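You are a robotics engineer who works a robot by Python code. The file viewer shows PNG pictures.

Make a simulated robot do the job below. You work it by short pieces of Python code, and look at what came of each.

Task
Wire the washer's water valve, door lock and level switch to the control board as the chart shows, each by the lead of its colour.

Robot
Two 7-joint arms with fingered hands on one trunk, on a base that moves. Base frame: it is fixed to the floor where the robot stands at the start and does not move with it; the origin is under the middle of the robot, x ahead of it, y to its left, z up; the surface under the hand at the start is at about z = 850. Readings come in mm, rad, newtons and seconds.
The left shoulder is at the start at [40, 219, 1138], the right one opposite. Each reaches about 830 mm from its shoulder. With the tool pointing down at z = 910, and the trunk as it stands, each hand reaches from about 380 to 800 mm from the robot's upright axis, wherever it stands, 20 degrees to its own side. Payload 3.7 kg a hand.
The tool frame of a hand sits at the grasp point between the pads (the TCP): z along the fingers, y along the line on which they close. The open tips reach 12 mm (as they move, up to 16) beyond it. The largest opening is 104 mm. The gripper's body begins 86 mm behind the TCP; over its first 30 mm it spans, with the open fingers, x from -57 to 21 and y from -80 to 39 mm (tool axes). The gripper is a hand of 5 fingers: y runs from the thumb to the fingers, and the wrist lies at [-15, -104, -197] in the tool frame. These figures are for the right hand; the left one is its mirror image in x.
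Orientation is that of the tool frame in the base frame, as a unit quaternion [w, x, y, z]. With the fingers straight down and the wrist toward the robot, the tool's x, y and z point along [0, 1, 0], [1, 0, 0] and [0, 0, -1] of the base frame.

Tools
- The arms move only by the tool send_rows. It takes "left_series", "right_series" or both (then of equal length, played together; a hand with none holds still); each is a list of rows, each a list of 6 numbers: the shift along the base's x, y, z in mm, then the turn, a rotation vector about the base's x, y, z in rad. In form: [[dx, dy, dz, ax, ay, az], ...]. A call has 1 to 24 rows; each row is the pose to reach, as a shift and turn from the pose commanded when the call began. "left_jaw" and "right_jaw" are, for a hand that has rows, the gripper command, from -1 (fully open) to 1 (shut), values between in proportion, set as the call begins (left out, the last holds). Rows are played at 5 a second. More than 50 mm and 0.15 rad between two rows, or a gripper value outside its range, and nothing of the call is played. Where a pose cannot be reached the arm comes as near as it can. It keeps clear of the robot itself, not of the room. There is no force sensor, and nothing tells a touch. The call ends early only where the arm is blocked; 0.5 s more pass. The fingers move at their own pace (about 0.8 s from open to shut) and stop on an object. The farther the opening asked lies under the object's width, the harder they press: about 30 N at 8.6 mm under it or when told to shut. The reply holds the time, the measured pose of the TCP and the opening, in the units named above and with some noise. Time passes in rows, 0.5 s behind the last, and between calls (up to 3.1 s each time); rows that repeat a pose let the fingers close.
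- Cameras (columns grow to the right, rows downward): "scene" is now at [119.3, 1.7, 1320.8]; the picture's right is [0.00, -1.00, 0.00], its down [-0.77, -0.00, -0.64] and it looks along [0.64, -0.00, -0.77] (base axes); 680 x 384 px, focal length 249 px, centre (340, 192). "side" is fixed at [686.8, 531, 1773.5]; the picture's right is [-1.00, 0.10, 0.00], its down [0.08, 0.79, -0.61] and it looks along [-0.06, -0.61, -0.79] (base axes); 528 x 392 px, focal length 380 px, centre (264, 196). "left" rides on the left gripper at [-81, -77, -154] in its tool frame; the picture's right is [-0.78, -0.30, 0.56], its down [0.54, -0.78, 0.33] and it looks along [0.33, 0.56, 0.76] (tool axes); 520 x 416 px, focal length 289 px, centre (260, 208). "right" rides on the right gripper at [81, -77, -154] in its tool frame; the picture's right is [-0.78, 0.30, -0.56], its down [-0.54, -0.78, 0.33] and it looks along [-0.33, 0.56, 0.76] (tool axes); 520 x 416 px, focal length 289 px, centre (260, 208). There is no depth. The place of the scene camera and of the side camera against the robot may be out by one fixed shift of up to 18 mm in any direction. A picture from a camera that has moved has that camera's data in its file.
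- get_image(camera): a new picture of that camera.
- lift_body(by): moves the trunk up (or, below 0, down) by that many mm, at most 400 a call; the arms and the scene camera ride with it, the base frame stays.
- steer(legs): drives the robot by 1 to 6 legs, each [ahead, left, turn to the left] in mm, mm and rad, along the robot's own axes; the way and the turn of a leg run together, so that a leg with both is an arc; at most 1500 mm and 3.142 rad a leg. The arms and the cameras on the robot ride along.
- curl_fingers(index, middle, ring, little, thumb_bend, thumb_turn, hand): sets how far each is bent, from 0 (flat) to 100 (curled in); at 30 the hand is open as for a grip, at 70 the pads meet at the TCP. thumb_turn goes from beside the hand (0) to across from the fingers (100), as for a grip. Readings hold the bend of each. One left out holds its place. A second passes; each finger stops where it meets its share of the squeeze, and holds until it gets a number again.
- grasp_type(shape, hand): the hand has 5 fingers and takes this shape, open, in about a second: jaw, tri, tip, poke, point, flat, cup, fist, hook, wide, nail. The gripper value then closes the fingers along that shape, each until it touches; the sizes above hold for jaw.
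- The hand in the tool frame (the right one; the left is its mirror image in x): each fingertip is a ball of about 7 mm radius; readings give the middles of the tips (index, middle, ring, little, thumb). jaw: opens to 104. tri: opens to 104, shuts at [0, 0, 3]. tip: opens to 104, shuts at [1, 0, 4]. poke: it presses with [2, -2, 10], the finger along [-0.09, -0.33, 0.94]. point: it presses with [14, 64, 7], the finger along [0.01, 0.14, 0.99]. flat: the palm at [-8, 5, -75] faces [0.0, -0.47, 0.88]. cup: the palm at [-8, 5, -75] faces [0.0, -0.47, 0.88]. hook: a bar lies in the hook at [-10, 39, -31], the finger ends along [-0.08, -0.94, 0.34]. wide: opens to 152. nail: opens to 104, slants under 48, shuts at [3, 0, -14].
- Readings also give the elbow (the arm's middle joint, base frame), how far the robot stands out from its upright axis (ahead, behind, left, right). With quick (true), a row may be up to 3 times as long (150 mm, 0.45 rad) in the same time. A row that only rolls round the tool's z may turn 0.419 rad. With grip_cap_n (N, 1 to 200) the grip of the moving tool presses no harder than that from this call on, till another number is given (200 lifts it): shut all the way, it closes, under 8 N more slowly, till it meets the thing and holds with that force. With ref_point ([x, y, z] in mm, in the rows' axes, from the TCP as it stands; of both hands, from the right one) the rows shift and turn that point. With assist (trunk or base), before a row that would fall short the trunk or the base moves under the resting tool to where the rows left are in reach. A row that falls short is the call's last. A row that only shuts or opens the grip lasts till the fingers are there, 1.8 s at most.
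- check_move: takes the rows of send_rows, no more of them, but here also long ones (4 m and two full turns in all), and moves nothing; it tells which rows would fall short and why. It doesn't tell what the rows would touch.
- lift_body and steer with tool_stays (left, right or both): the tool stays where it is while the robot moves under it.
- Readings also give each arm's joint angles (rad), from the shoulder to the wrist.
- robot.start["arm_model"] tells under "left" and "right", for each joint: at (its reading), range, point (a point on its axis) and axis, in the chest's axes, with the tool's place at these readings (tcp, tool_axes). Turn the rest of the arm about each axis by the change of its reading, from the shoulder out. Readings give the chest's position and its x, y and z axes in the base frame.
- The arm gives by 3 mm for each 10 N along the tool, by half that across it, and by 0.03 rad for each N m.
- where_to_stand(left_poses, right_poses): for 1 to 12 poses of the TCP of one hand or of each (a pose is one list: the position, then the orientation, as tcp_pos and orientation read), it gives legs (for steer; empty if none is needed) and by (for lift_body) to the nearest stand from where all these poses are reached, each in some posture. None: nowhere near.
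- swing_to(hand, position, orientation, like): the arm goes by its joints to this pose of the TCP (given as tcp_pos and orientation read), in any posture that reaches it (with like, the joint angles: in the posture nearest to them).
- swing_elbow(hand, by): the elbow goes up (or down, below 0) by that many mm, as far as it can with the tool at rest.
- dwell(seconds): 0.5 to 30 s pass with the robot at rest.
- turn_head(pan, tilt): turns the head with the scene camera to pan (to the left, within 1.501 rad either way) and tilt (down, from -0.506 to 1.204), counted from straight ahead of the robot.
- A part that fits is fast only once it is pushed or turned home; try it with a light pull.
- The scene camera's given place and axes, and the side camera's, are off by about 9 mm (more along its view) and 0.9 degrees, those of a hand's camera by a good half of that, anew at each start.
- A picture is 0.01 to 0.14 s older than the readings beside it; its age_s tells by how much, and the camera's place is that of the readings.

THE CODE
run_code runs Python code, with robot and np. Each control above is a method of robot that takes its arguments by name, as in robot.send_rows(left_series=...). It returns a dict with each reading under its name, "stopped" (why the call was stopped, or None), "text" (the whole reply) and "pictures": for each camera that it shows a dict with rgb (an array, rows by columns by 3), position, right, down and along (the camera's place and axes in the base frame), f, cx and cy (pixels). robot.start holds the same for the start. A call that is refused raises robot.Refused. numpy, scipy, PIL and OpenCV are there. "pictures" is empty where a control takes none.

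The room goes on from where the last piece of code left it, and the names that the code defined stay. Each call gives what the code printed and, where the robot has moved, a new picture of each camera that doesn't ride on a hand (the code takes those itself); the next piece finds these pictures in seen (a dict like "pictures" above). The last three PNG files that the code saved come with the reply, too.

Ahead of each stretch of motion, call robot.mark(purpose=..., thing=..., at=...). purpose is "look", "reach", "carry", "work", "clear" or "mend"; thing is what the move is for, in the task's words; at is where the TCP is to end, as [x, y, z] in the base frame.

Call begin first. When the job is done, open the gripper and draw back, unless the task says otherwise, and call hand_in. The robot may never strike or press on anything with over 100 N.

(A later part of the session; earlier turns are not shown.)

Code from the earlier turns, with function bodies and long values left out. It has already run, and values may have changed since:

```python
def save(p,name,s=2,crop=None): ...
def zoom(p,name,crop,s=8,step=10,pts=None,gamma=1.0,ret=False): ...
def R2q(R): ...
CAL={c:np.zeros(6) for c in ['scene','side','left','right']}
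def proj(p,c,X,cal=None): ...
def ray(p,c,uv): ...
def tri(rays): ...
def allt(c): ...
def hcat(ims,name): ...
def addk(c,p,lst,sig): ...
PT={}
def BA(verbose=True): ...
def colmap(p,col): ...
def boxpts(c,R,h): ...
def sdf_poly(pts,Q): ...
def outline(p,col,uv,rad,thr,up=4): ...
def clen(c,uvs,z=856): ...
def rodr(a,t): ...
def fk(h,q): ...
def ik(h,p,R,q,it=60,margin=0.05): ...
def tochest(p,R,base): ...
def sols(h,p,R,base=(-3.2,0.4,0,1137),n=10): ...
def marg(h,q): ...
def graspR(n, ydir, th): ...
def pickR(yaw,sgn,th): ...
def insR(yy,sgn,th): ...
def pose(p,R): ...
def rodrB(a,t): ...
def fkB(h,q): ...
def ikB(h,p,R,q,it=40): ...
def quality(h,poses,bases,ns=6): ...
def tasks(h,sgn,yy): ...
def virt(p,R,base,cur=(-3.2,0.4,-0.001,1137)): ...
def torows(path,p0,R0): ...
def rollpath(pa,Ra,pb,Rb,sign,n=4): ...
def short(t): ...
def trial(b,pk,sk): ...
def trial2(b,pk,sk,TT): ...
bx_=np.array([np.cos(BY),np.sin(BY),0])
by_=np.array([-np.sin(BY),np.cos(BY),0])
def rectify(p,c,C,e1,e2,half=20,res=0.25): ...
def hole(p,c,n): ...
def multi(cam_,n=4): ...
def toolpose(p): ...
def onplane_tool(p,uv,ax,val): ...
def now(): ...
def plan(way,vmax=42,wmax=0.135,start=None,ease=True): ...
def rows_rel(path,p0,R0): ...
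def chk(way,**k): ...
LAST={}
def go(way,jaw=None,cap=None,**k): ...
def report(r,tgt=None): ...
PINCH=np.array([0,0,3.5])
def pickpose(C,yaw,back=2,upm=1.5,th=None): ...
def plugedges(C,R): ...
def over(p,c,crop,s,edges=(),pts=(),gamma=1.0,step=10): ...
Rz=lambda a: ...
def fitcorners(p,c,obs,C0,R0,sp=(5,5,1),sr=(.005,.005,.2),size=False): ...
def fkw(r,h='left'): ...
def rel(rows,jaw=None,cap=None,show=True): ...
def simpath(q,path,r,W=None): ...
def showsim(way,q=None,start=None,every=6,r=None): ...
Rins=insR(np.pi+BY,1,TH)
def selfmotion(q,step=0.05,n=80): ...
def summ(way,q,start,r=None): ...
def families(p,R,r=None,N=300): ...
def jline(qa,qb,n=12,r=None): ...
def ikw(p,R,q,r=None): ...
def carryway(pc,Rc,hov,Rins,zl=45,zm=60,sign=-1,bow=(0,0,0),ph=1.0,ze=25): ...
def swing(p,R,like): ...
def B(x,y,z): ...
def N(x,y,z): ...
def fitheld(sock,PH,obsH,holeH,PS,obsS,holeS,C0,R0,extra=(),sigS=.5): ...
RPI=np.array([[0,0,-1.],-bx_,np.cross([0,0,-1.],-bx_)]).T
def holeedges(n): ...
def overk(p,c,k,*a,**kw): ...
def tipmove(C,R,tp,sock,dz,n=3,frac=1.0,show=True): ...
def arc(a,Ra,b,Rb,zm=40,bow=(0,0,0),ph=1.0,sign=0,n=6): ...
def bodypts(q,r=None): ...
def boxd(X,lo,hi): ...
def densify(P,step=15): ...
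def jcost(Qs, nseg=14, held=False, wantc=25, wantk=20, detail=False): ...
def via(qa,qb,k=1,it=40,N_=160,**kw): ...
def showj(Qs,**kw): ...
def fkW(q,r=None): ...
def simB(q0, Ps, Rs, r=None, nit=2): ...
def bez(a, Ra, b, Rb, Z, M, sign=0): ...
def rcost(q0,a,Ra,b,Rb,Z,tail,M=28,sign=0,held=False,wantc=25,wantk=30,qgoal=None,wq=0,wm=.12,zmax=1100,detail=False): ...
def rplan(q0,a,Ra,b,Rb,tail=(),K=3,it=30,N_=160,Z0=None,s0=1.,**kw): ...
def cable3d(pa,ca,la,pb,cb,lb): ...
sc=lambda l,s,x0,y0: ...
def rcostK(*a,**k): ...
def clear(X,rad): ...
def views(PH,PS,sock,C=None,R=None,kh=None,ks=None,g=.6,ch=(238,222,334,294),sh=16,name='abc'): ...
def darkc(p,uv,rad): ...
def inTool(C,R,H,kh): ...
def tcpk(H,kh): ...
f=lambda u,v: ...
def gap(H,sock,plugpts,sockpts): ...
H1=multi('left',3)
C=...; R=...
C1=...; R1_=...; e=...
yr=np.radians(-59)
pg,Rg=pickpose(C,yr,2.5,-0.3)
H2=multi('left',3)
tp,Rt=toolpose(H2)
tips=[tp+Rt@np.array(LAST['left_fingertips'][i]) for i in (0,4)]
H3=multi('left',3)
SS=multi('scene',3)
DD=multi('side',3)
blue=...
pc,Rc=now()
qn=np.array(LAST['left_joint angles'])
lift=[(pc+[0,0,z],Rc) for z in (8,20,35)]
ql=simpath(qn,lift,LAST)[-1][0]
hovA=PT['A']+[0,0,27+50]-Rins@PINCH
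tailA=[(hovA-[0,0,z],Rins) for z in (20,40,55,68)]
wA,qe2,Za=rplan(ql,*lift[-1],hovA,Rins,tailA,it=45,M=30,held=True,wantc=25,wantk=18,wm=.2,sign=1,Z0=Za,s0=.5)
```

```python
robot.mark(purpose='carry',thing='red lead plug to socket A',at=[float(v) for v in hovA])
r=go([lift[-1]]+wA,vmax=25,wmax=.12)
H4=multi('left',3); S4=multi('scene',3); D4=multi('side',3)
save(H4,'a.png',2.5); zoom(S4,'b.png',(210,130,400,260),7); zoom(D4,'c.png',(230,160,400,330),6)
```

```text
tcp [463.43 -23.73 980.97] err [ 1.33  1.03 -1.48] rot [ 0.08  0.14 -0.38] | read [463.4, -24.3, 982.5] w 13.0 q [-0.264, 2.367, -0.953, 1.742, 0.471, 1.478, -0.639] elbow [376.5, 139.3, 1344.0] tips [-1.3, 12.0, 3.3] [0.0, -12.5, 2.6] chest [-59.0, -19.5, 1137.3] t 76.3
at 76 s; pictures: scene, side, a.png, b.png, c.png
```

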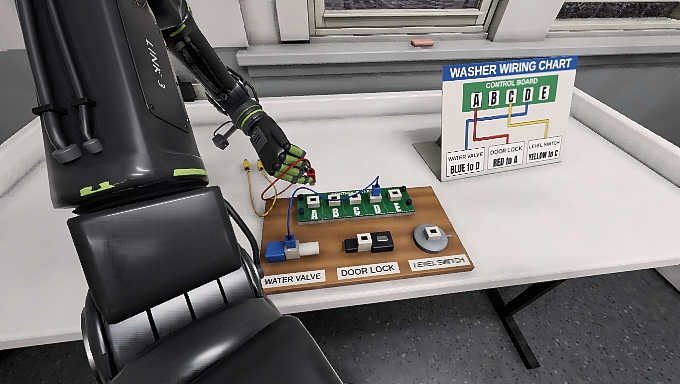

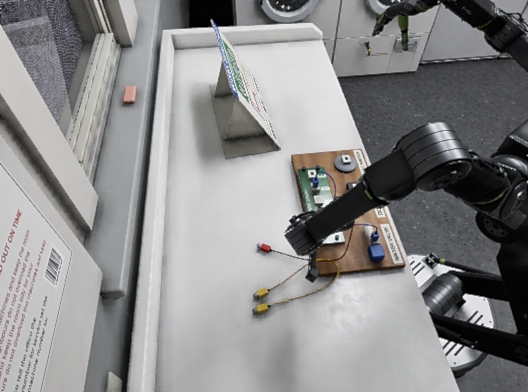

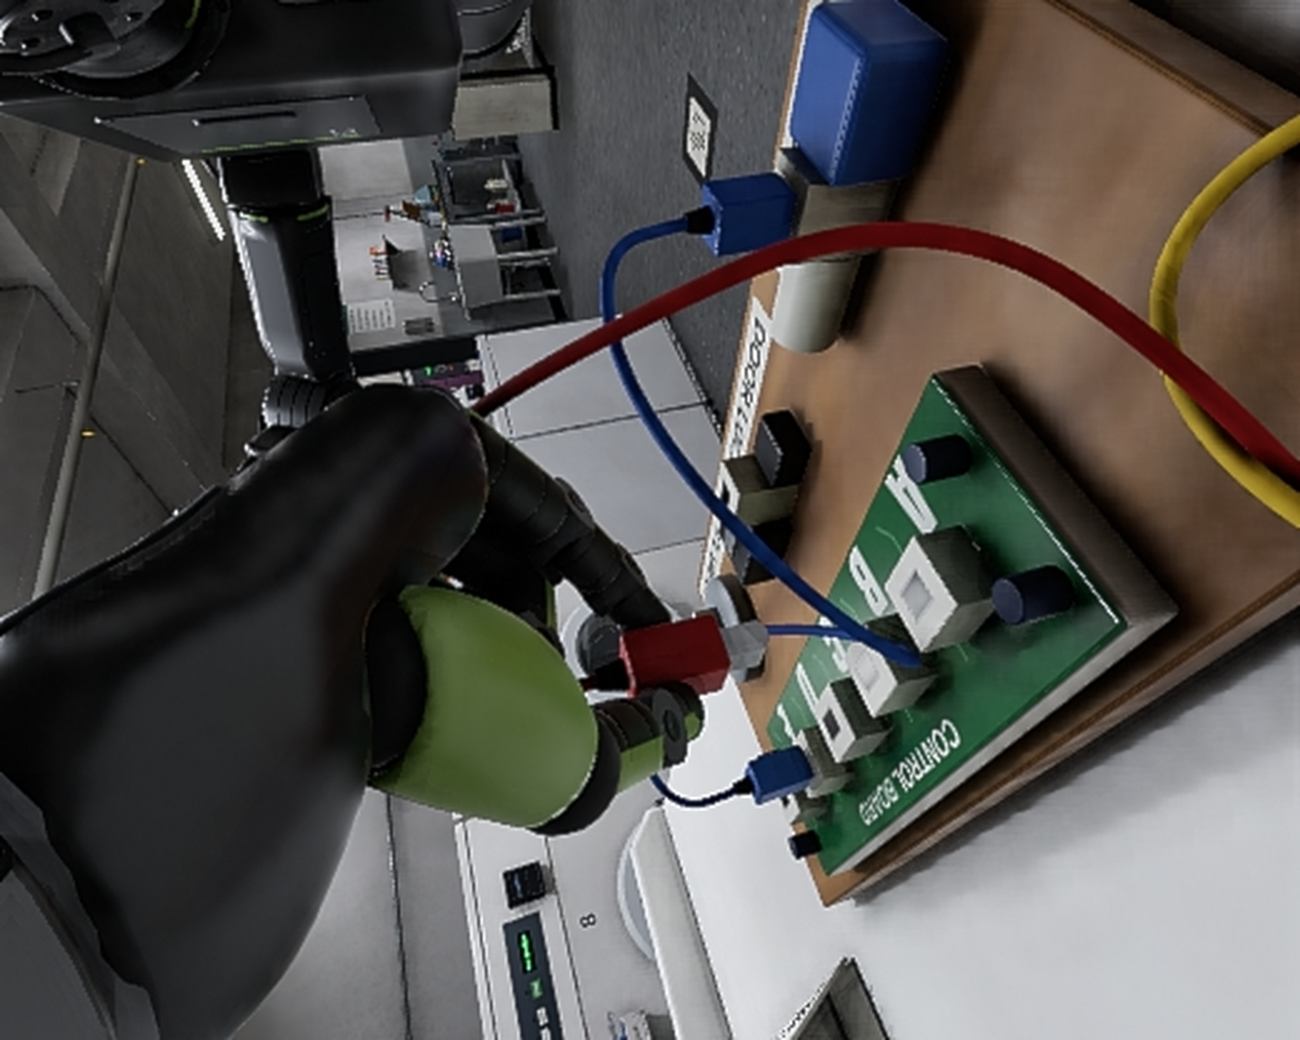

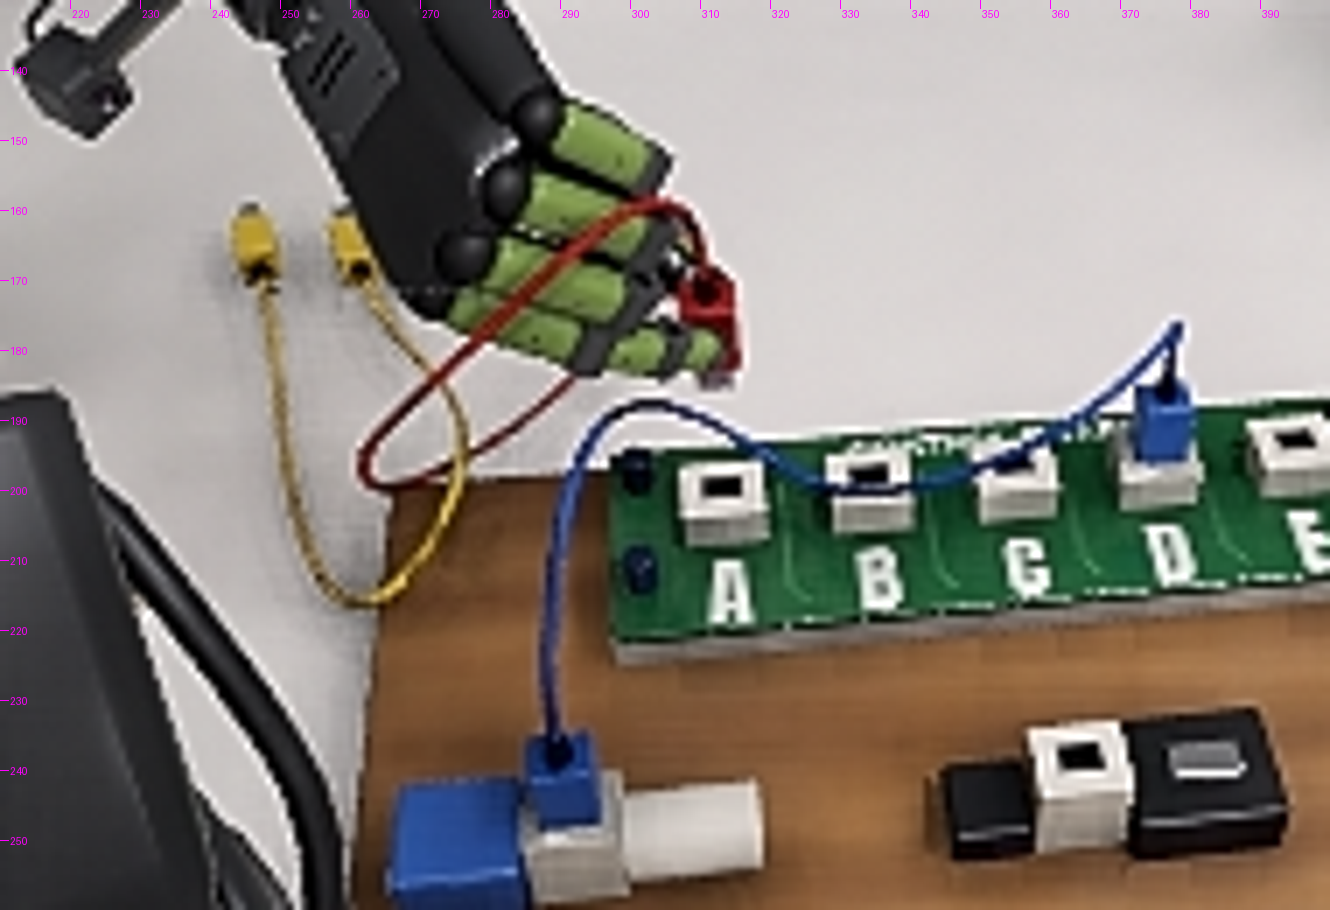

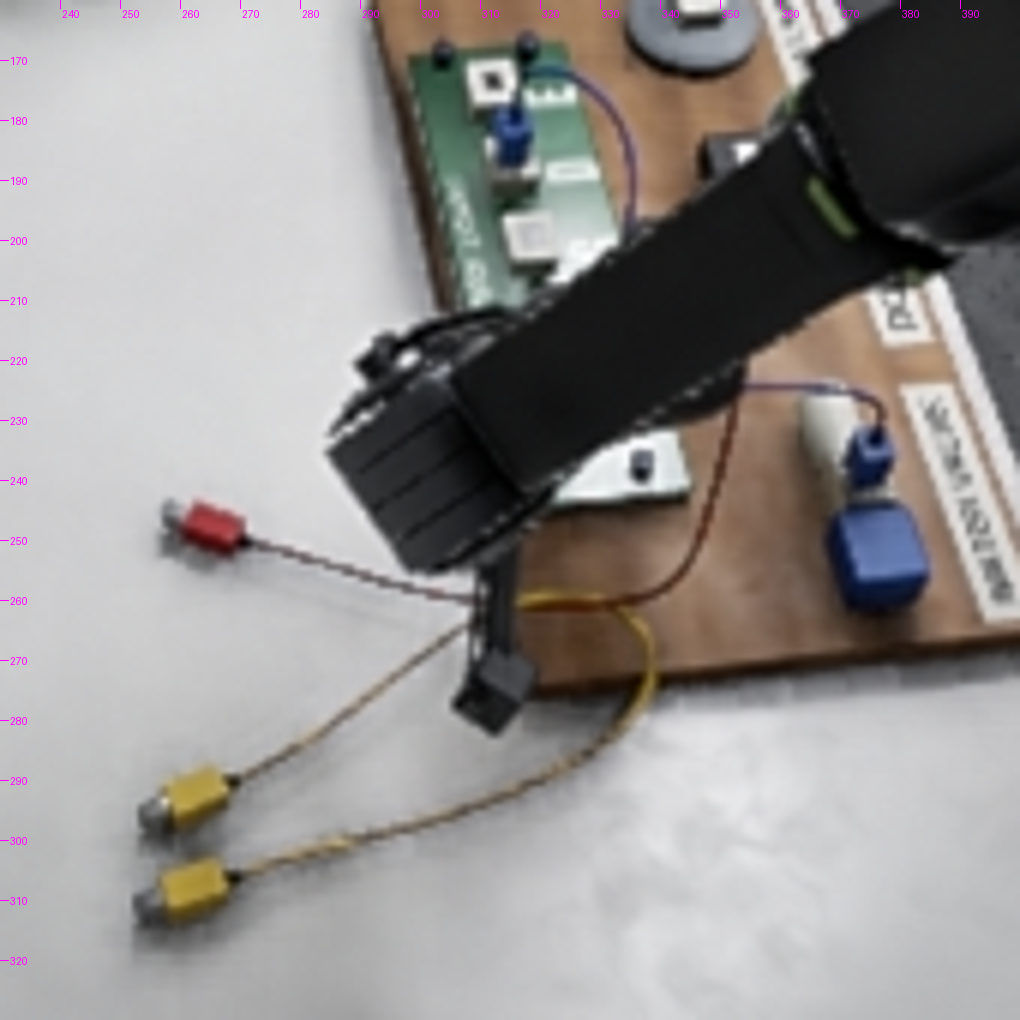

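```python
cb3=cable3d(S4,'scene',sc([(555,735),(547,650),(553,560),(572,480),(600,425),(648,403),(700,415),(750,445),(800,475),(850,488),(900,488),(950,480)],7,210,130),
  H4,'left',sc([(688,222),(640,235),(612,262),(606,320),(630,390),(680,470),(750,545),(820,605),(880,648),(915,662),(895,648),(850,635),(800,630),(770,630)],2.5,0,0))
print(cb3[::10].round(0)); print(PT['A'])
views(H4,S4,'A',ch=(238,215,388,295),sh=11,name='a')
zoom(S4,'b.png',(296,160,330,210),20,2,gamma=.7)
```

```text
[[343.  20. 936.]
 [343.  20. 943.]
 [345.  19. 951.]
 [352.  19. 959.]
 [360.  19. 965.]
 [370.  18. 968.]
 [379.  17. 971.]
 [388.  16. 971.]
 [396.  14. 971.]
 [404.  13. 971.]
 [411.  12. 969.]
 [418.  10. 968.]
 [425.   9. 966.]
 [431.   7. 964.]
 [437.   6. 962.]
 [442.   4. 958.]
 [447.   1. 955.]
 [451.  -1. 952.]
 [456.  -3. 949.]
 [461.  -5. 945.]
 [466.  -8. 941.]
 [468. -13. 936.]
 [472. -17. 930.]
 [476. -21. 925.]
 [480. -22. 921.]
 [484. -22. 916.]
 [478. -31. 912.]
 [470. -50. 904.]
 [461. -63. 903.]
 [455. -69. 907.]
 [449. -75. 912.]
 [444. -81. 917.]
 [439. -89. 922.]]
[462.16 -27.52 903.3 ]
(238, 215, 388, 295) (295, 171, 331, 213)
at 76 s; pictures: a.png, b.png
```

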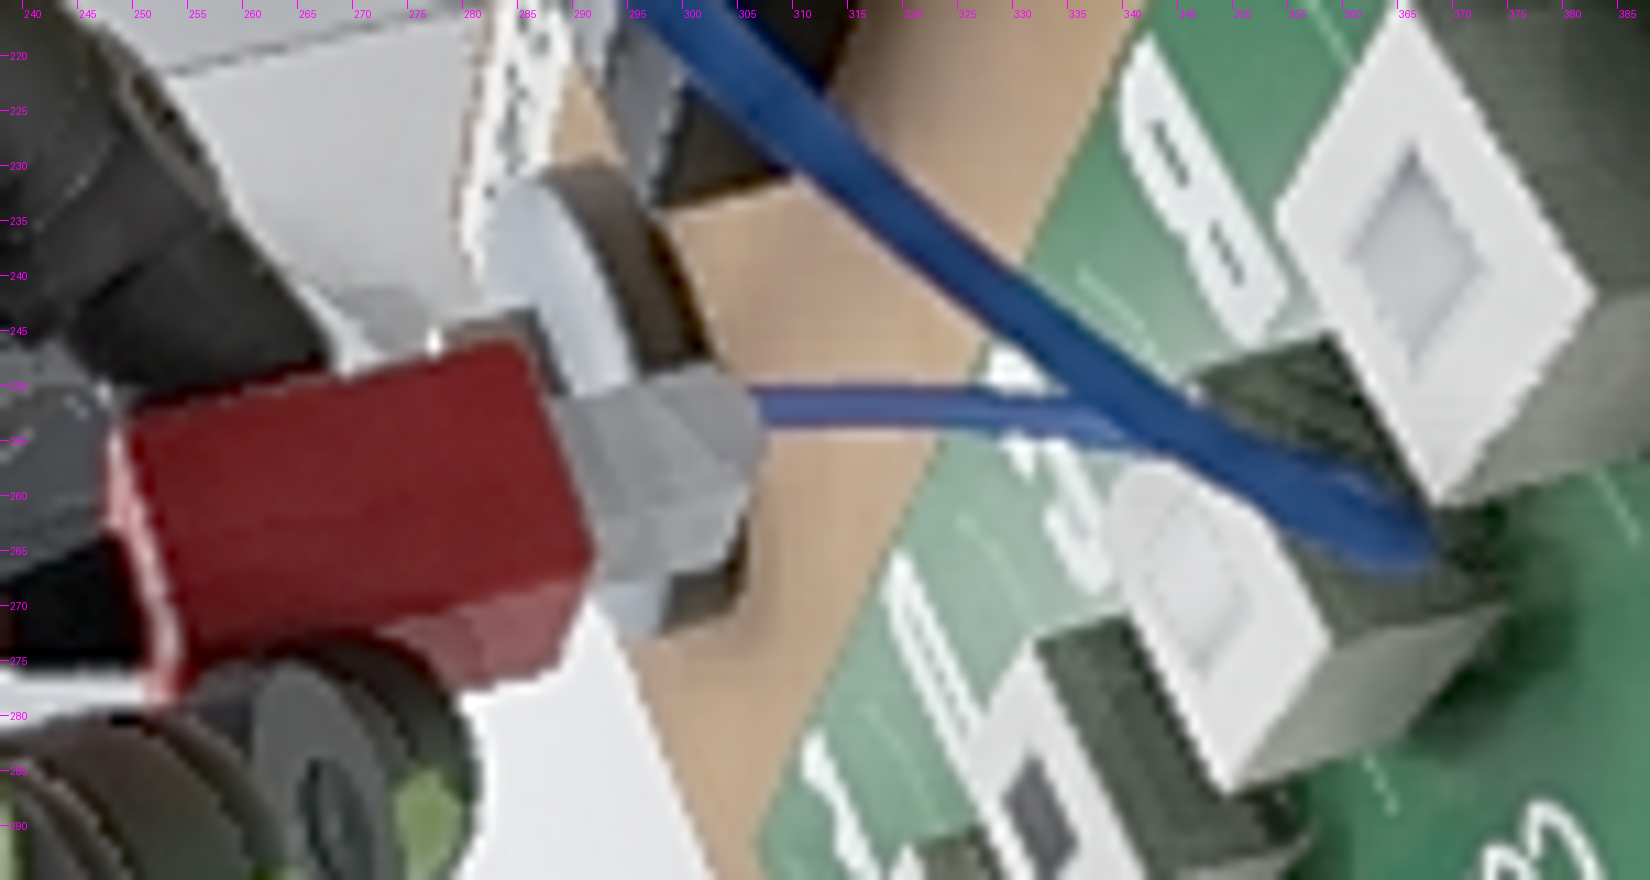

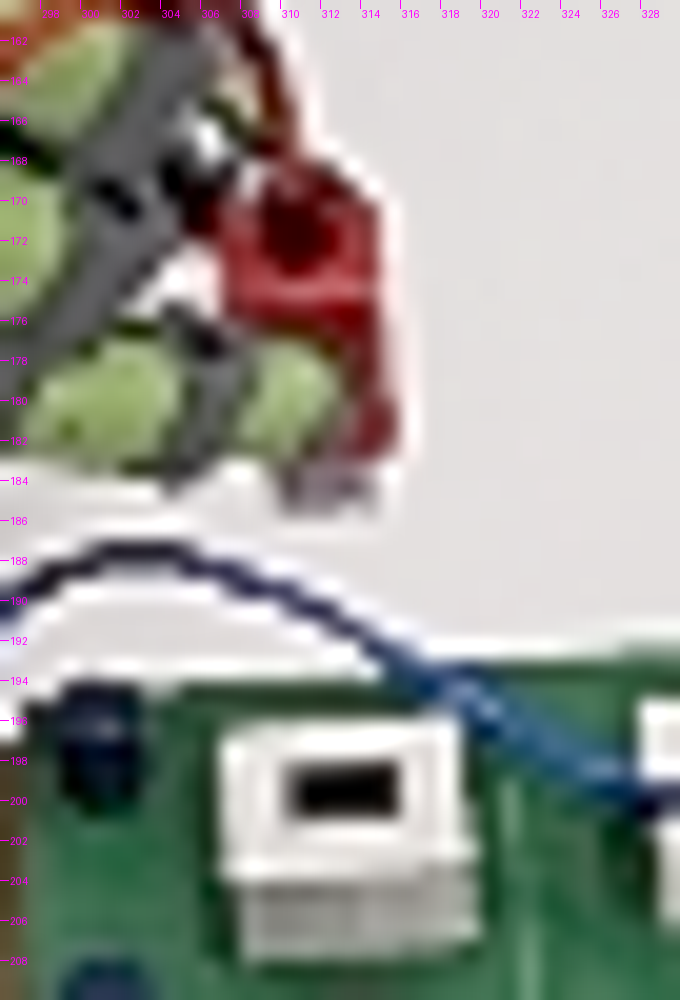

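```python
def corners(n):
    for k,(i,j) in dict(pp=(1,1),pm=(1,-1),mm=(-1,-1),mp=(-1,1)).items(): PT[n+k]=PT[n]+i*12*bx_+j*14*by_
for n in ['A','B','C','D','DL','LS','WV']: corners(n)
HB=np.array([12.3,7.3,8.8])
tp,Rt=toolpose(H4); C0=tp+Rt@np.array([-1.5,-1.5,3.5])+[0,0,-2]
obsH=[(B(-1,1,1),(248.7,252.5),.5),(B(1,1,1),(285.3,245.5),.4),(B(1,-1,1),(292.4,266.4),.5),(B(-1,-1,1),(253.9,275.9),.6),(B(1,-1,-1),(288.5,276.1),.4),(N(24,1,1),(302.1,247.9),.8),(N(24,-1,-1),(303.6,266.4),.8)]
obsS=[(B(-1,1,1),(307.1,174.9),.4),(B(-1,1,-1),(314.9,174.5),.4),(B(1,1,-1),(315.9,183),.4),(np.array([25.5,3.5,0]),(312.4,185.6),.4),(np.array([-16,0,0]),(310.9,171),.6)]
C4,R4,kh,ks=fitheld('A',H4,obsH,(366.5,238.3),S4,obsS,(313.15,199.5),C0,RPI,extra=[('App',(382.9,241.6)),('Apm',(368.9,260.9)),('Amm',(353.8,234.5)),('Bpp',(359.2,273.2)),('Bpm',(349.5,287.5)),('C',(332.5,289.1))])
C5,R5=tipmove(C4,R4,tcpk(H4,kh),'A',12.0,n=4)
H5=multi('left',3); S5=multi('scene',4)
views(H5,S5,'A',C5,R5,kh,ks,ch=(238,205,358,300),sh=12)
```

```text
tip-socket [ 1.85 -0.57 47.78] sd [0.39 0.65 0.44] rot to fix [-0.53  2.68  3.47] sd [0.89 0.8  1.23] camoff [-2.05 -1.31  3.12 -0.08 -0.38 -0.15]
res [ 0.64  1.68  0.04  0.58 -0.89 -0.6   0.62 -2.31 -0.41 -0.57  0.97  0.67 -0.01 -0.18  0.67 -1.37  0.12  0.97 -0.8   0.88 -1.39 -0.15 -0.51  1.04
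 -1.16 -0.51  0.49  0.92 -0.61 -0.42  0.89  0.02 -0.29 -1.03 -0.78 -0.07  0.16 -0.09  0.32  0.62]
tcp [461.83 -21.89 945.21] | read [462.2, -22.7, 946.9] w 13.0 q [-0.311, 2.276, -0.946, 1.738, 0.499, 1.419, -0.651] elbow [391.4, 149.1, 1322.3] tips [-1.3, 12.0, 3.3] [0.0, -12.5, 2.6] chest [-59.0, -19.6, 1137.6] t 77.8
(238, 205, 358, 300) (295, 171, 331, 213)
at 78 s; pictures: scene, side, a.png, b.png, c.png
```

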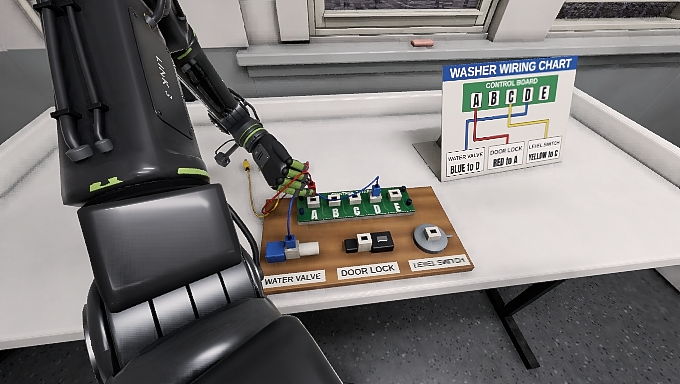

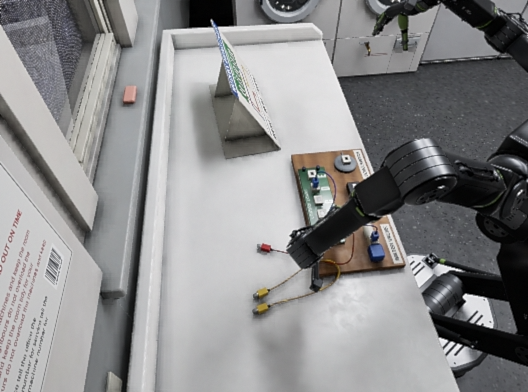

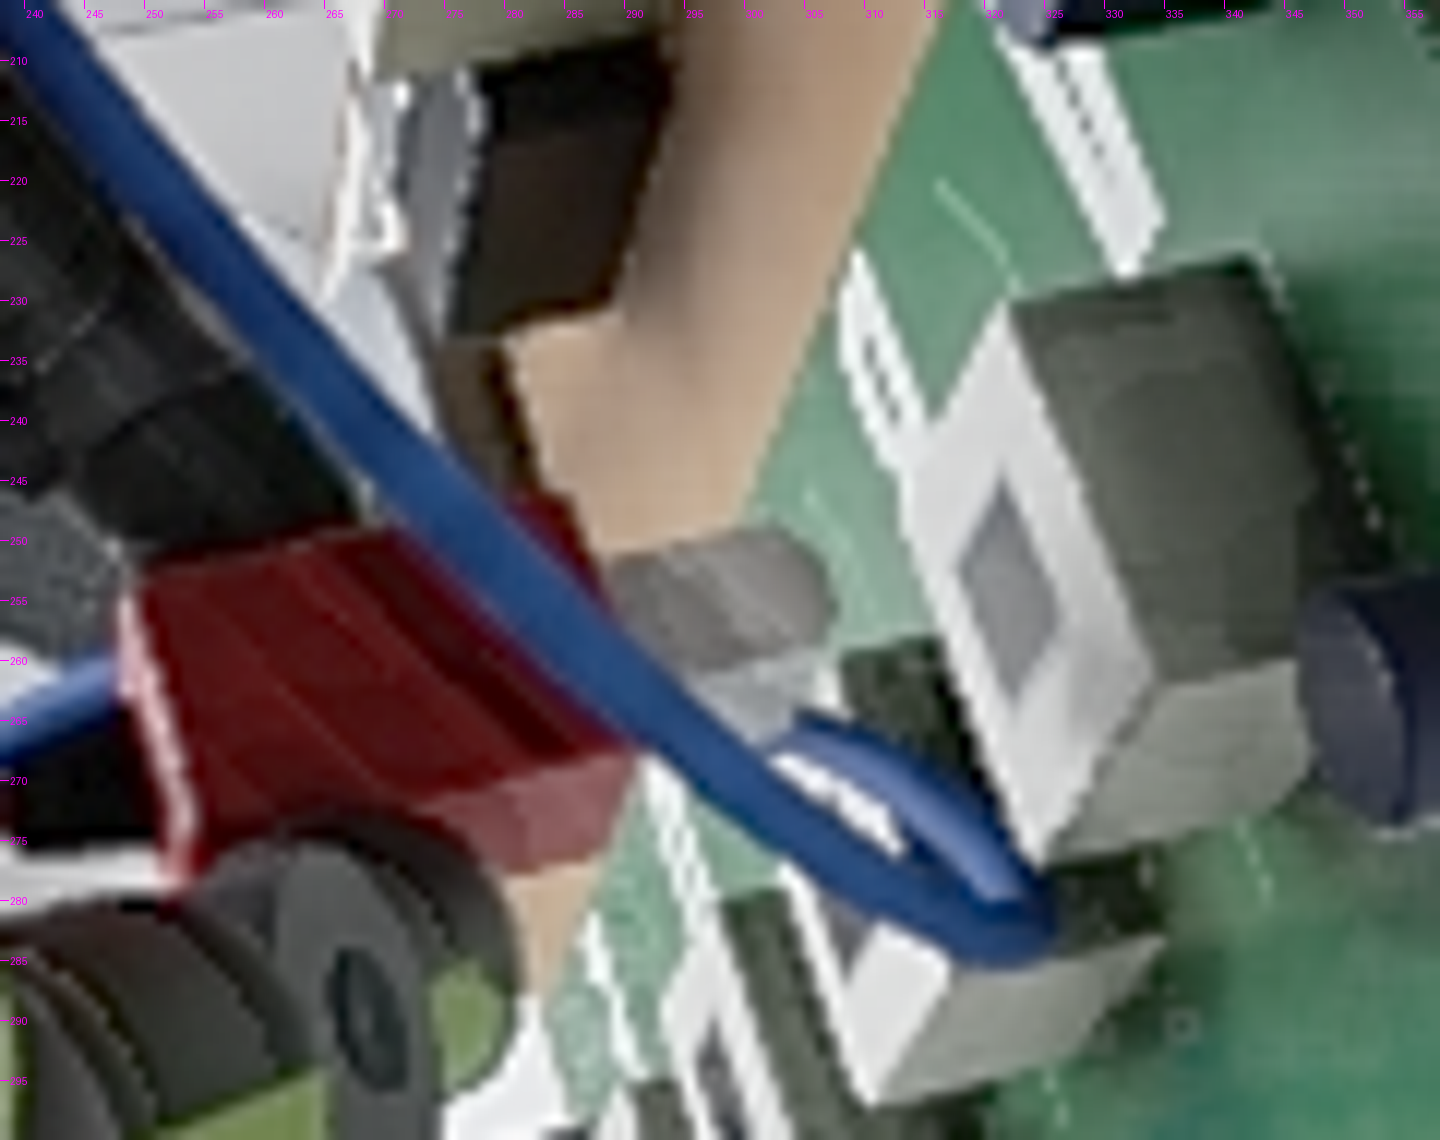

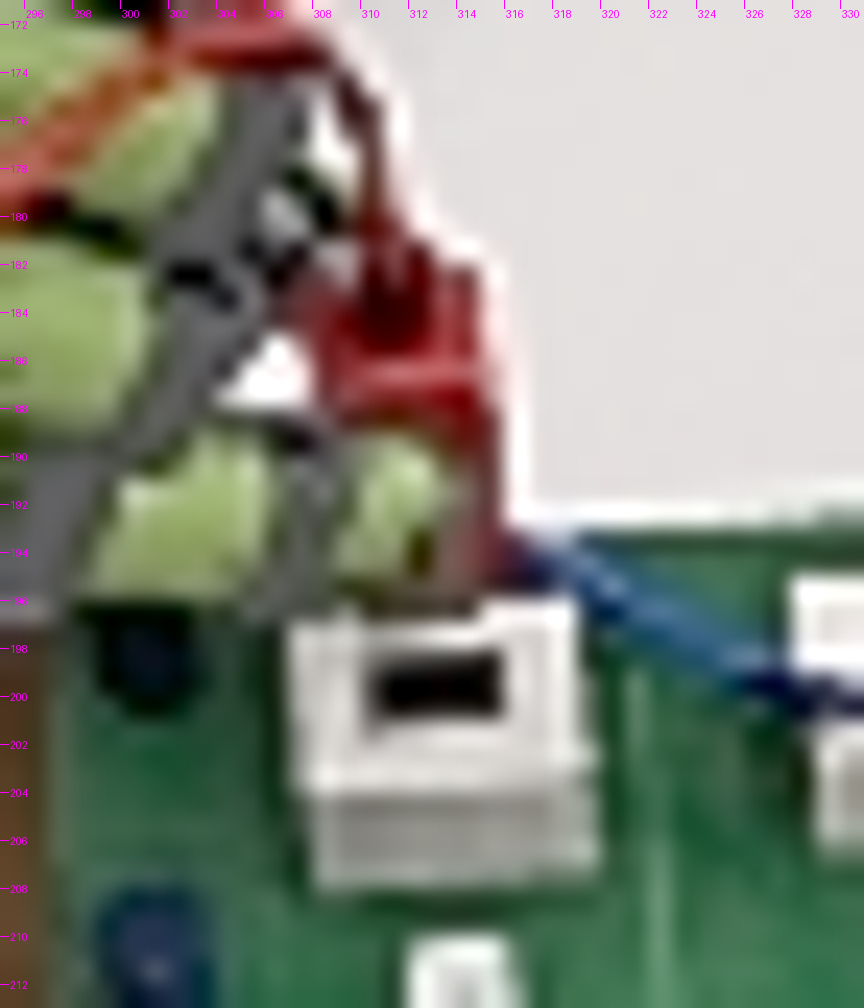

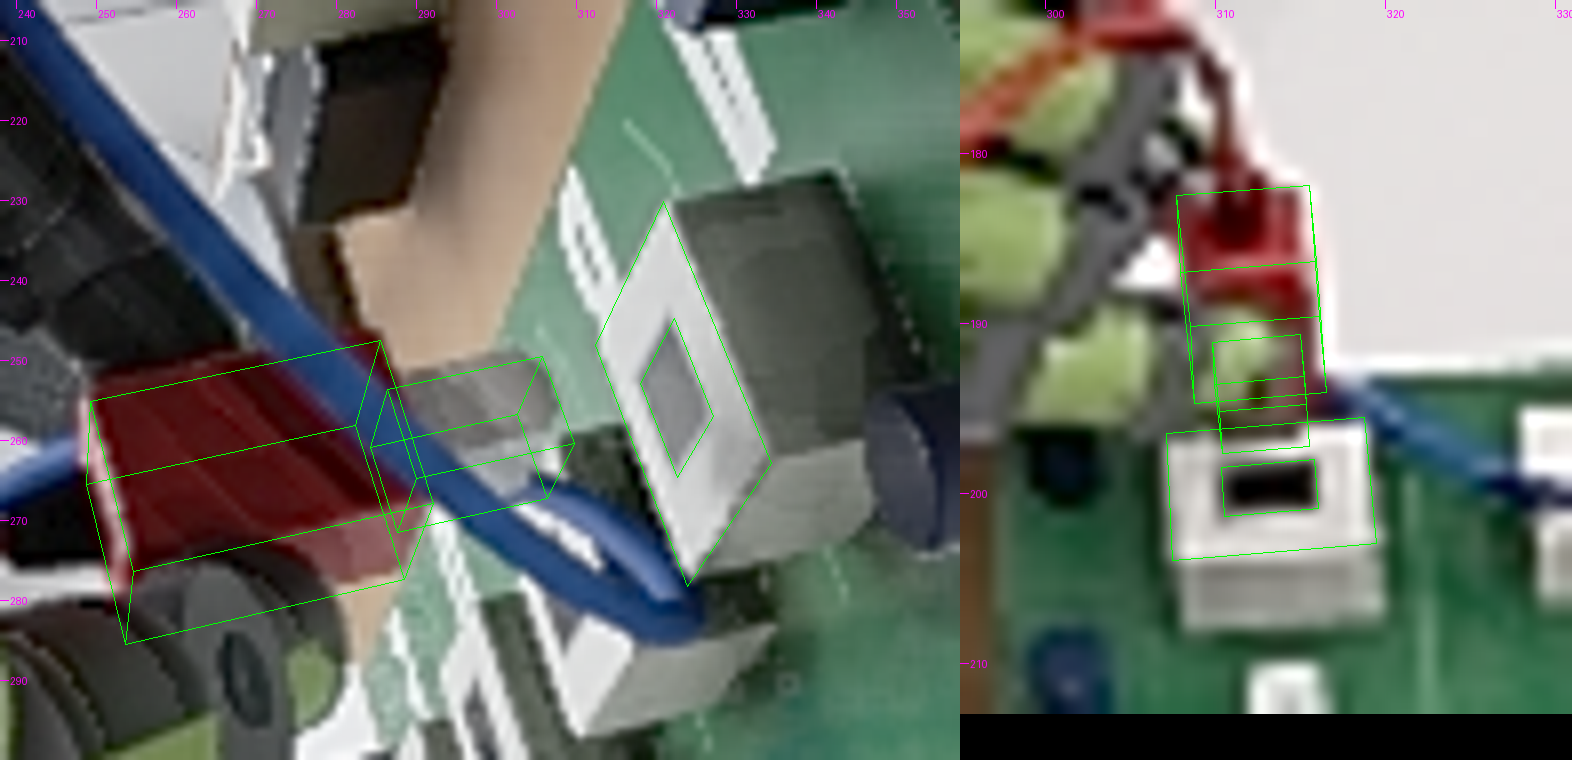

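```python
r=rel([[.1,-.7,-4],[.1,-.7,-8],[.1,-.7,-10.5]])
H6=multi('left',3); S6=multi('scene',4)
views(H6,S6,'A',C5+[.1,-.7,-10.5],R5,kh,ks)
```

```text
tcp [461.9  -23.9  934.73] | read [463.6, -24.0, 936.4] w 13.0 q [-0.326, 2.246, -0.927, 1.731, 0.49, 1.396, -0.654] elbow [398.0, 148.9, 1313.3] tips [-1.3, 12.0, 3.3] [0.0, -12.5, 2.6] chest [-59.0, -19.6, 1137.6] t 78.7
(238, 222, 334, 294) (295, 171, 331, 213)
at 79 s; pictures: scene, side, a.png, b.png, c.png
```

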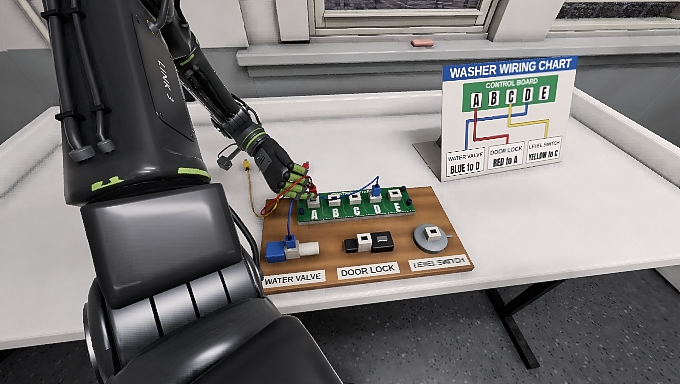

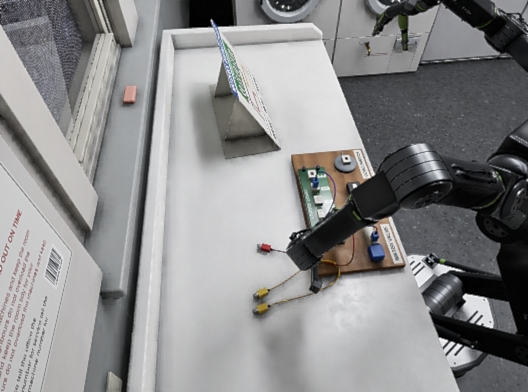

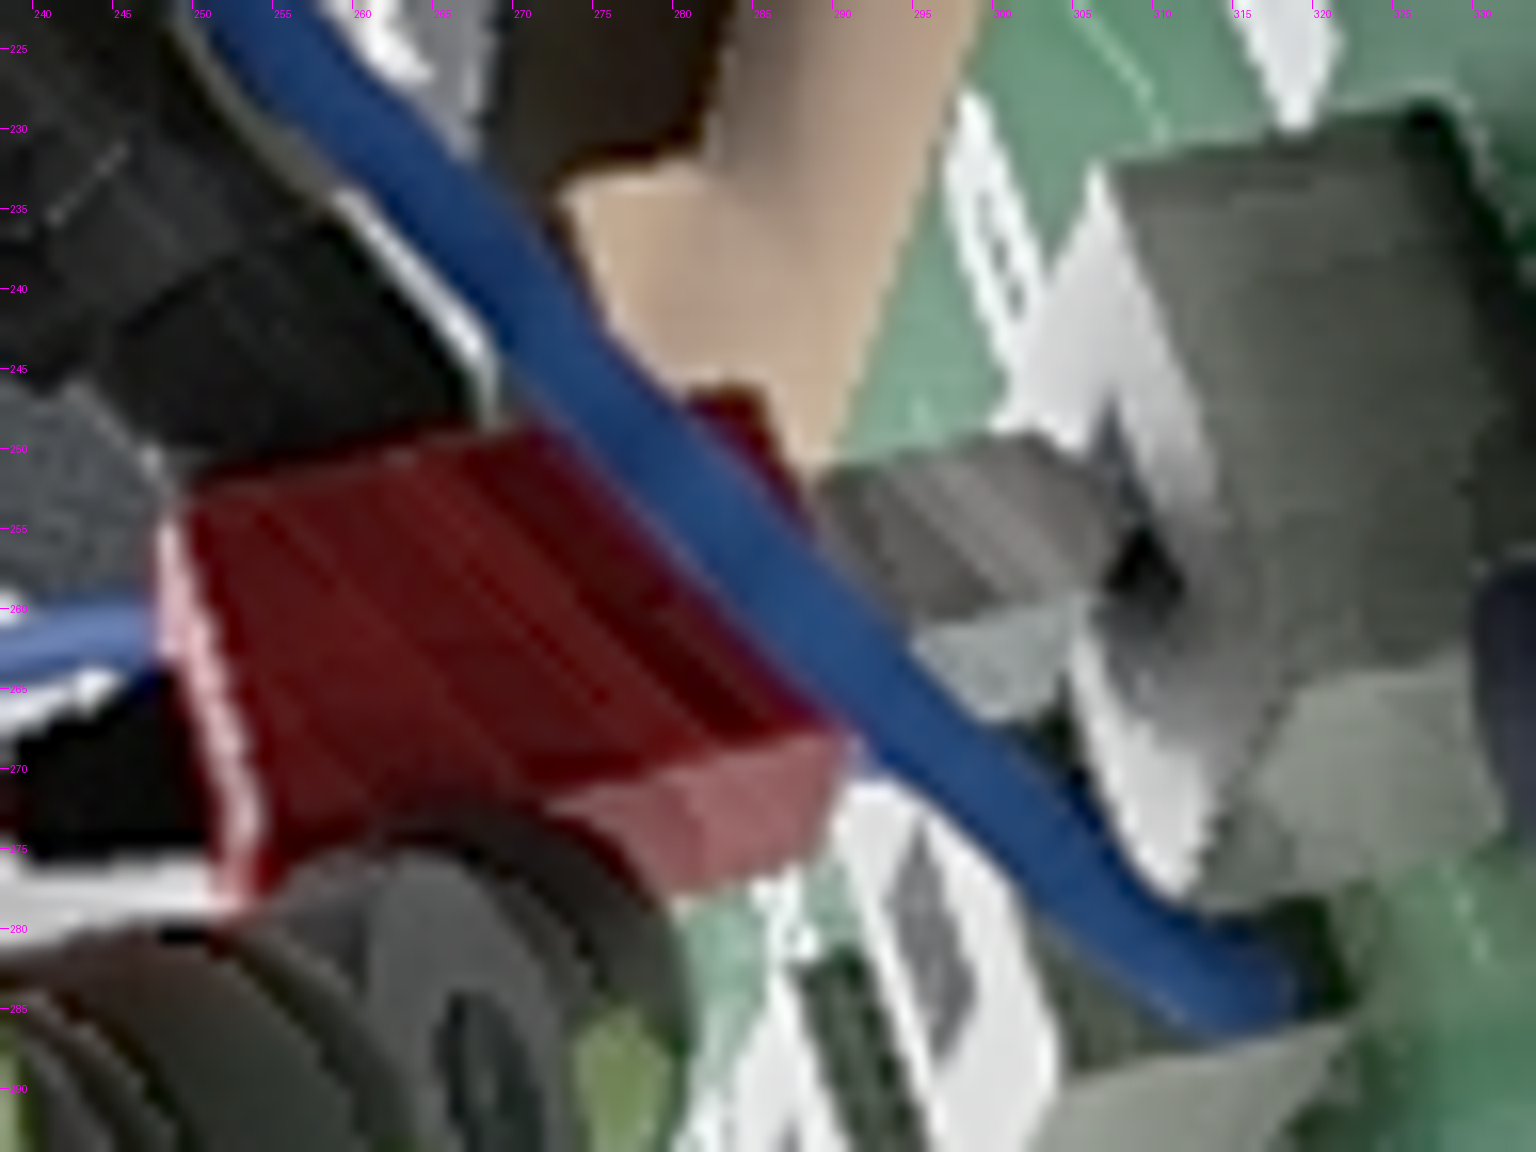

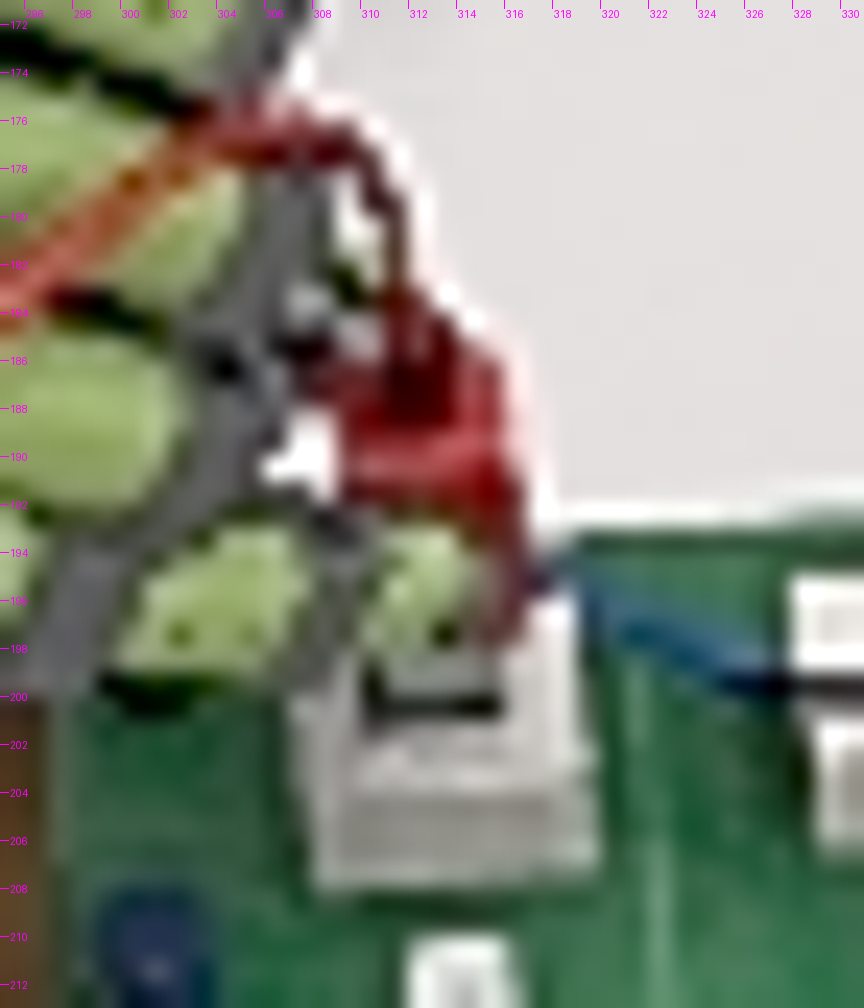

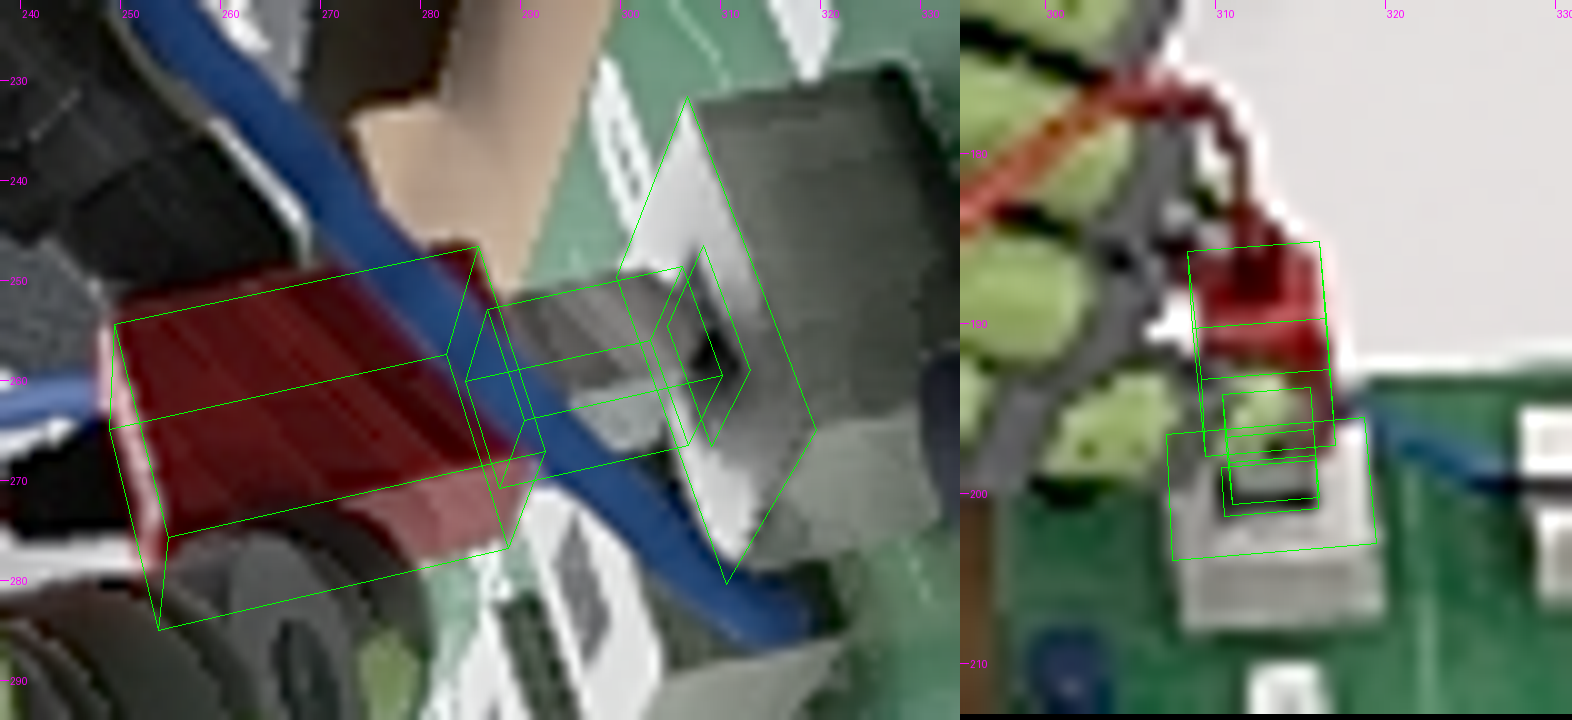

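```python
robot.mark(purpose='work',thing='red lead plug into socket A',at=[463,-24,918])
r=rel([[0,0,-2.5],[0,0,-5],[0,0,-8]])
H7=multi('left',2); ch=(240,228,320,292)
ims=[over(H7,'left',ch,10,gamma=.55)]; hcat(ims,'a.png')
```

```text
tcp [461.59 -24.26 928.92] | read [463.2, -24.7, 929.3] w 13.0 q [-0.335, 2.227, -0.916, 1.726, 0.485, 1.384, -0.658] elbow [400.9, 148.3, 1303.5] tips [-1.3, 12.0, 3.3] [0.8, -12.5, 3.2] chest [-59.5, -19.4, 1137.7] t 79.6
at 80 s; pictures: scene, side, a.png
```

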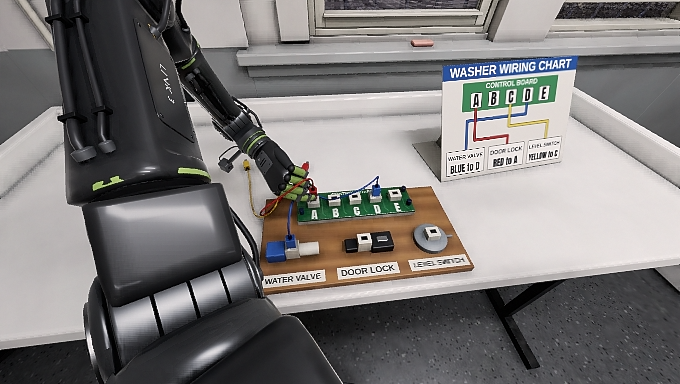

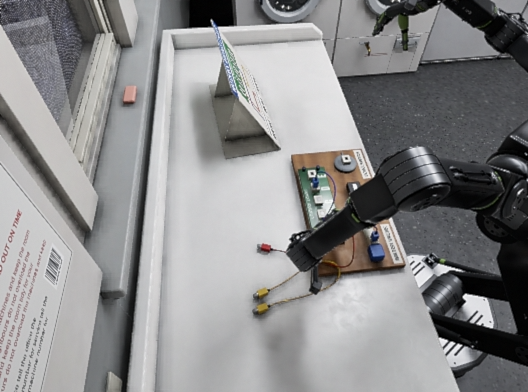

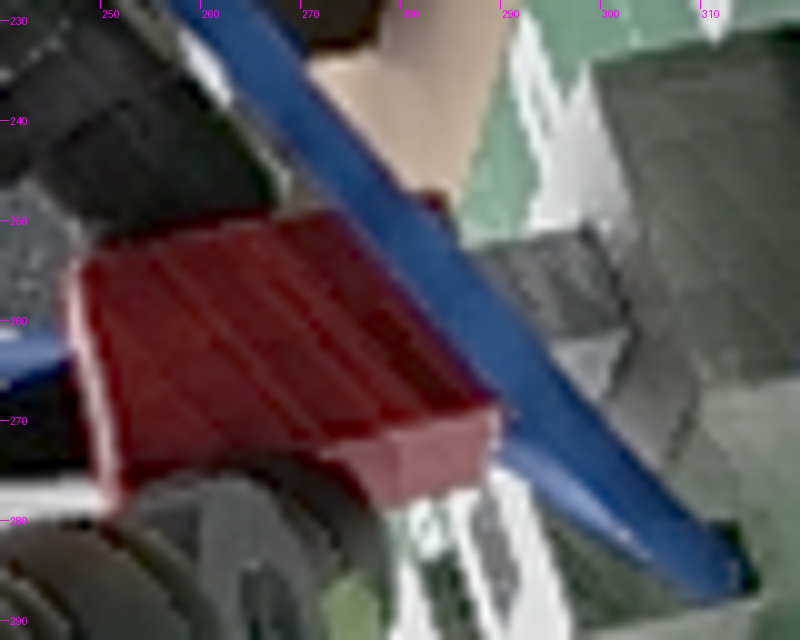

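```python
def press(depth,ang=3.5,dx=1.3,dy=-1.6,cap=24,n=6):
    a=np.radians(ang); rows=[]
    for t in np.linspace(0,1,n+1)[1:]:
        s=min(1,t*1.8); rows.append([dx*s,dy*min(1,t*1.3),-depth*t**1.15,0,a*s,0])
    return rel(rows+[rows[-1]],jaw=1,cap=cap)
r=press(15.5)
H8=multi('left',3); ims.append(over(H8,'left',ch,10,gamma=.55)); hcat(ims,'a.png')
zoom(H8,'b.png',(262,228,312,292),16,2,gamma=.55)
```

```text
tcp [462.24 -24.48 919.04] | read [462.4, -23.8, 921.2] w 9.5 q [-0.382, 2.166, -0.867, 1.66, 0.469, 1.431, -0.606] elbow [407.8, 152.3, 1285.3] tips [-1.6, 13.3, 4.0] [6.3, -9.9, 0.4] chest [-61.3, -19.1, 1137.5] t 81.1
at 81 s; pictures: scene, side, a.png, b.png
```

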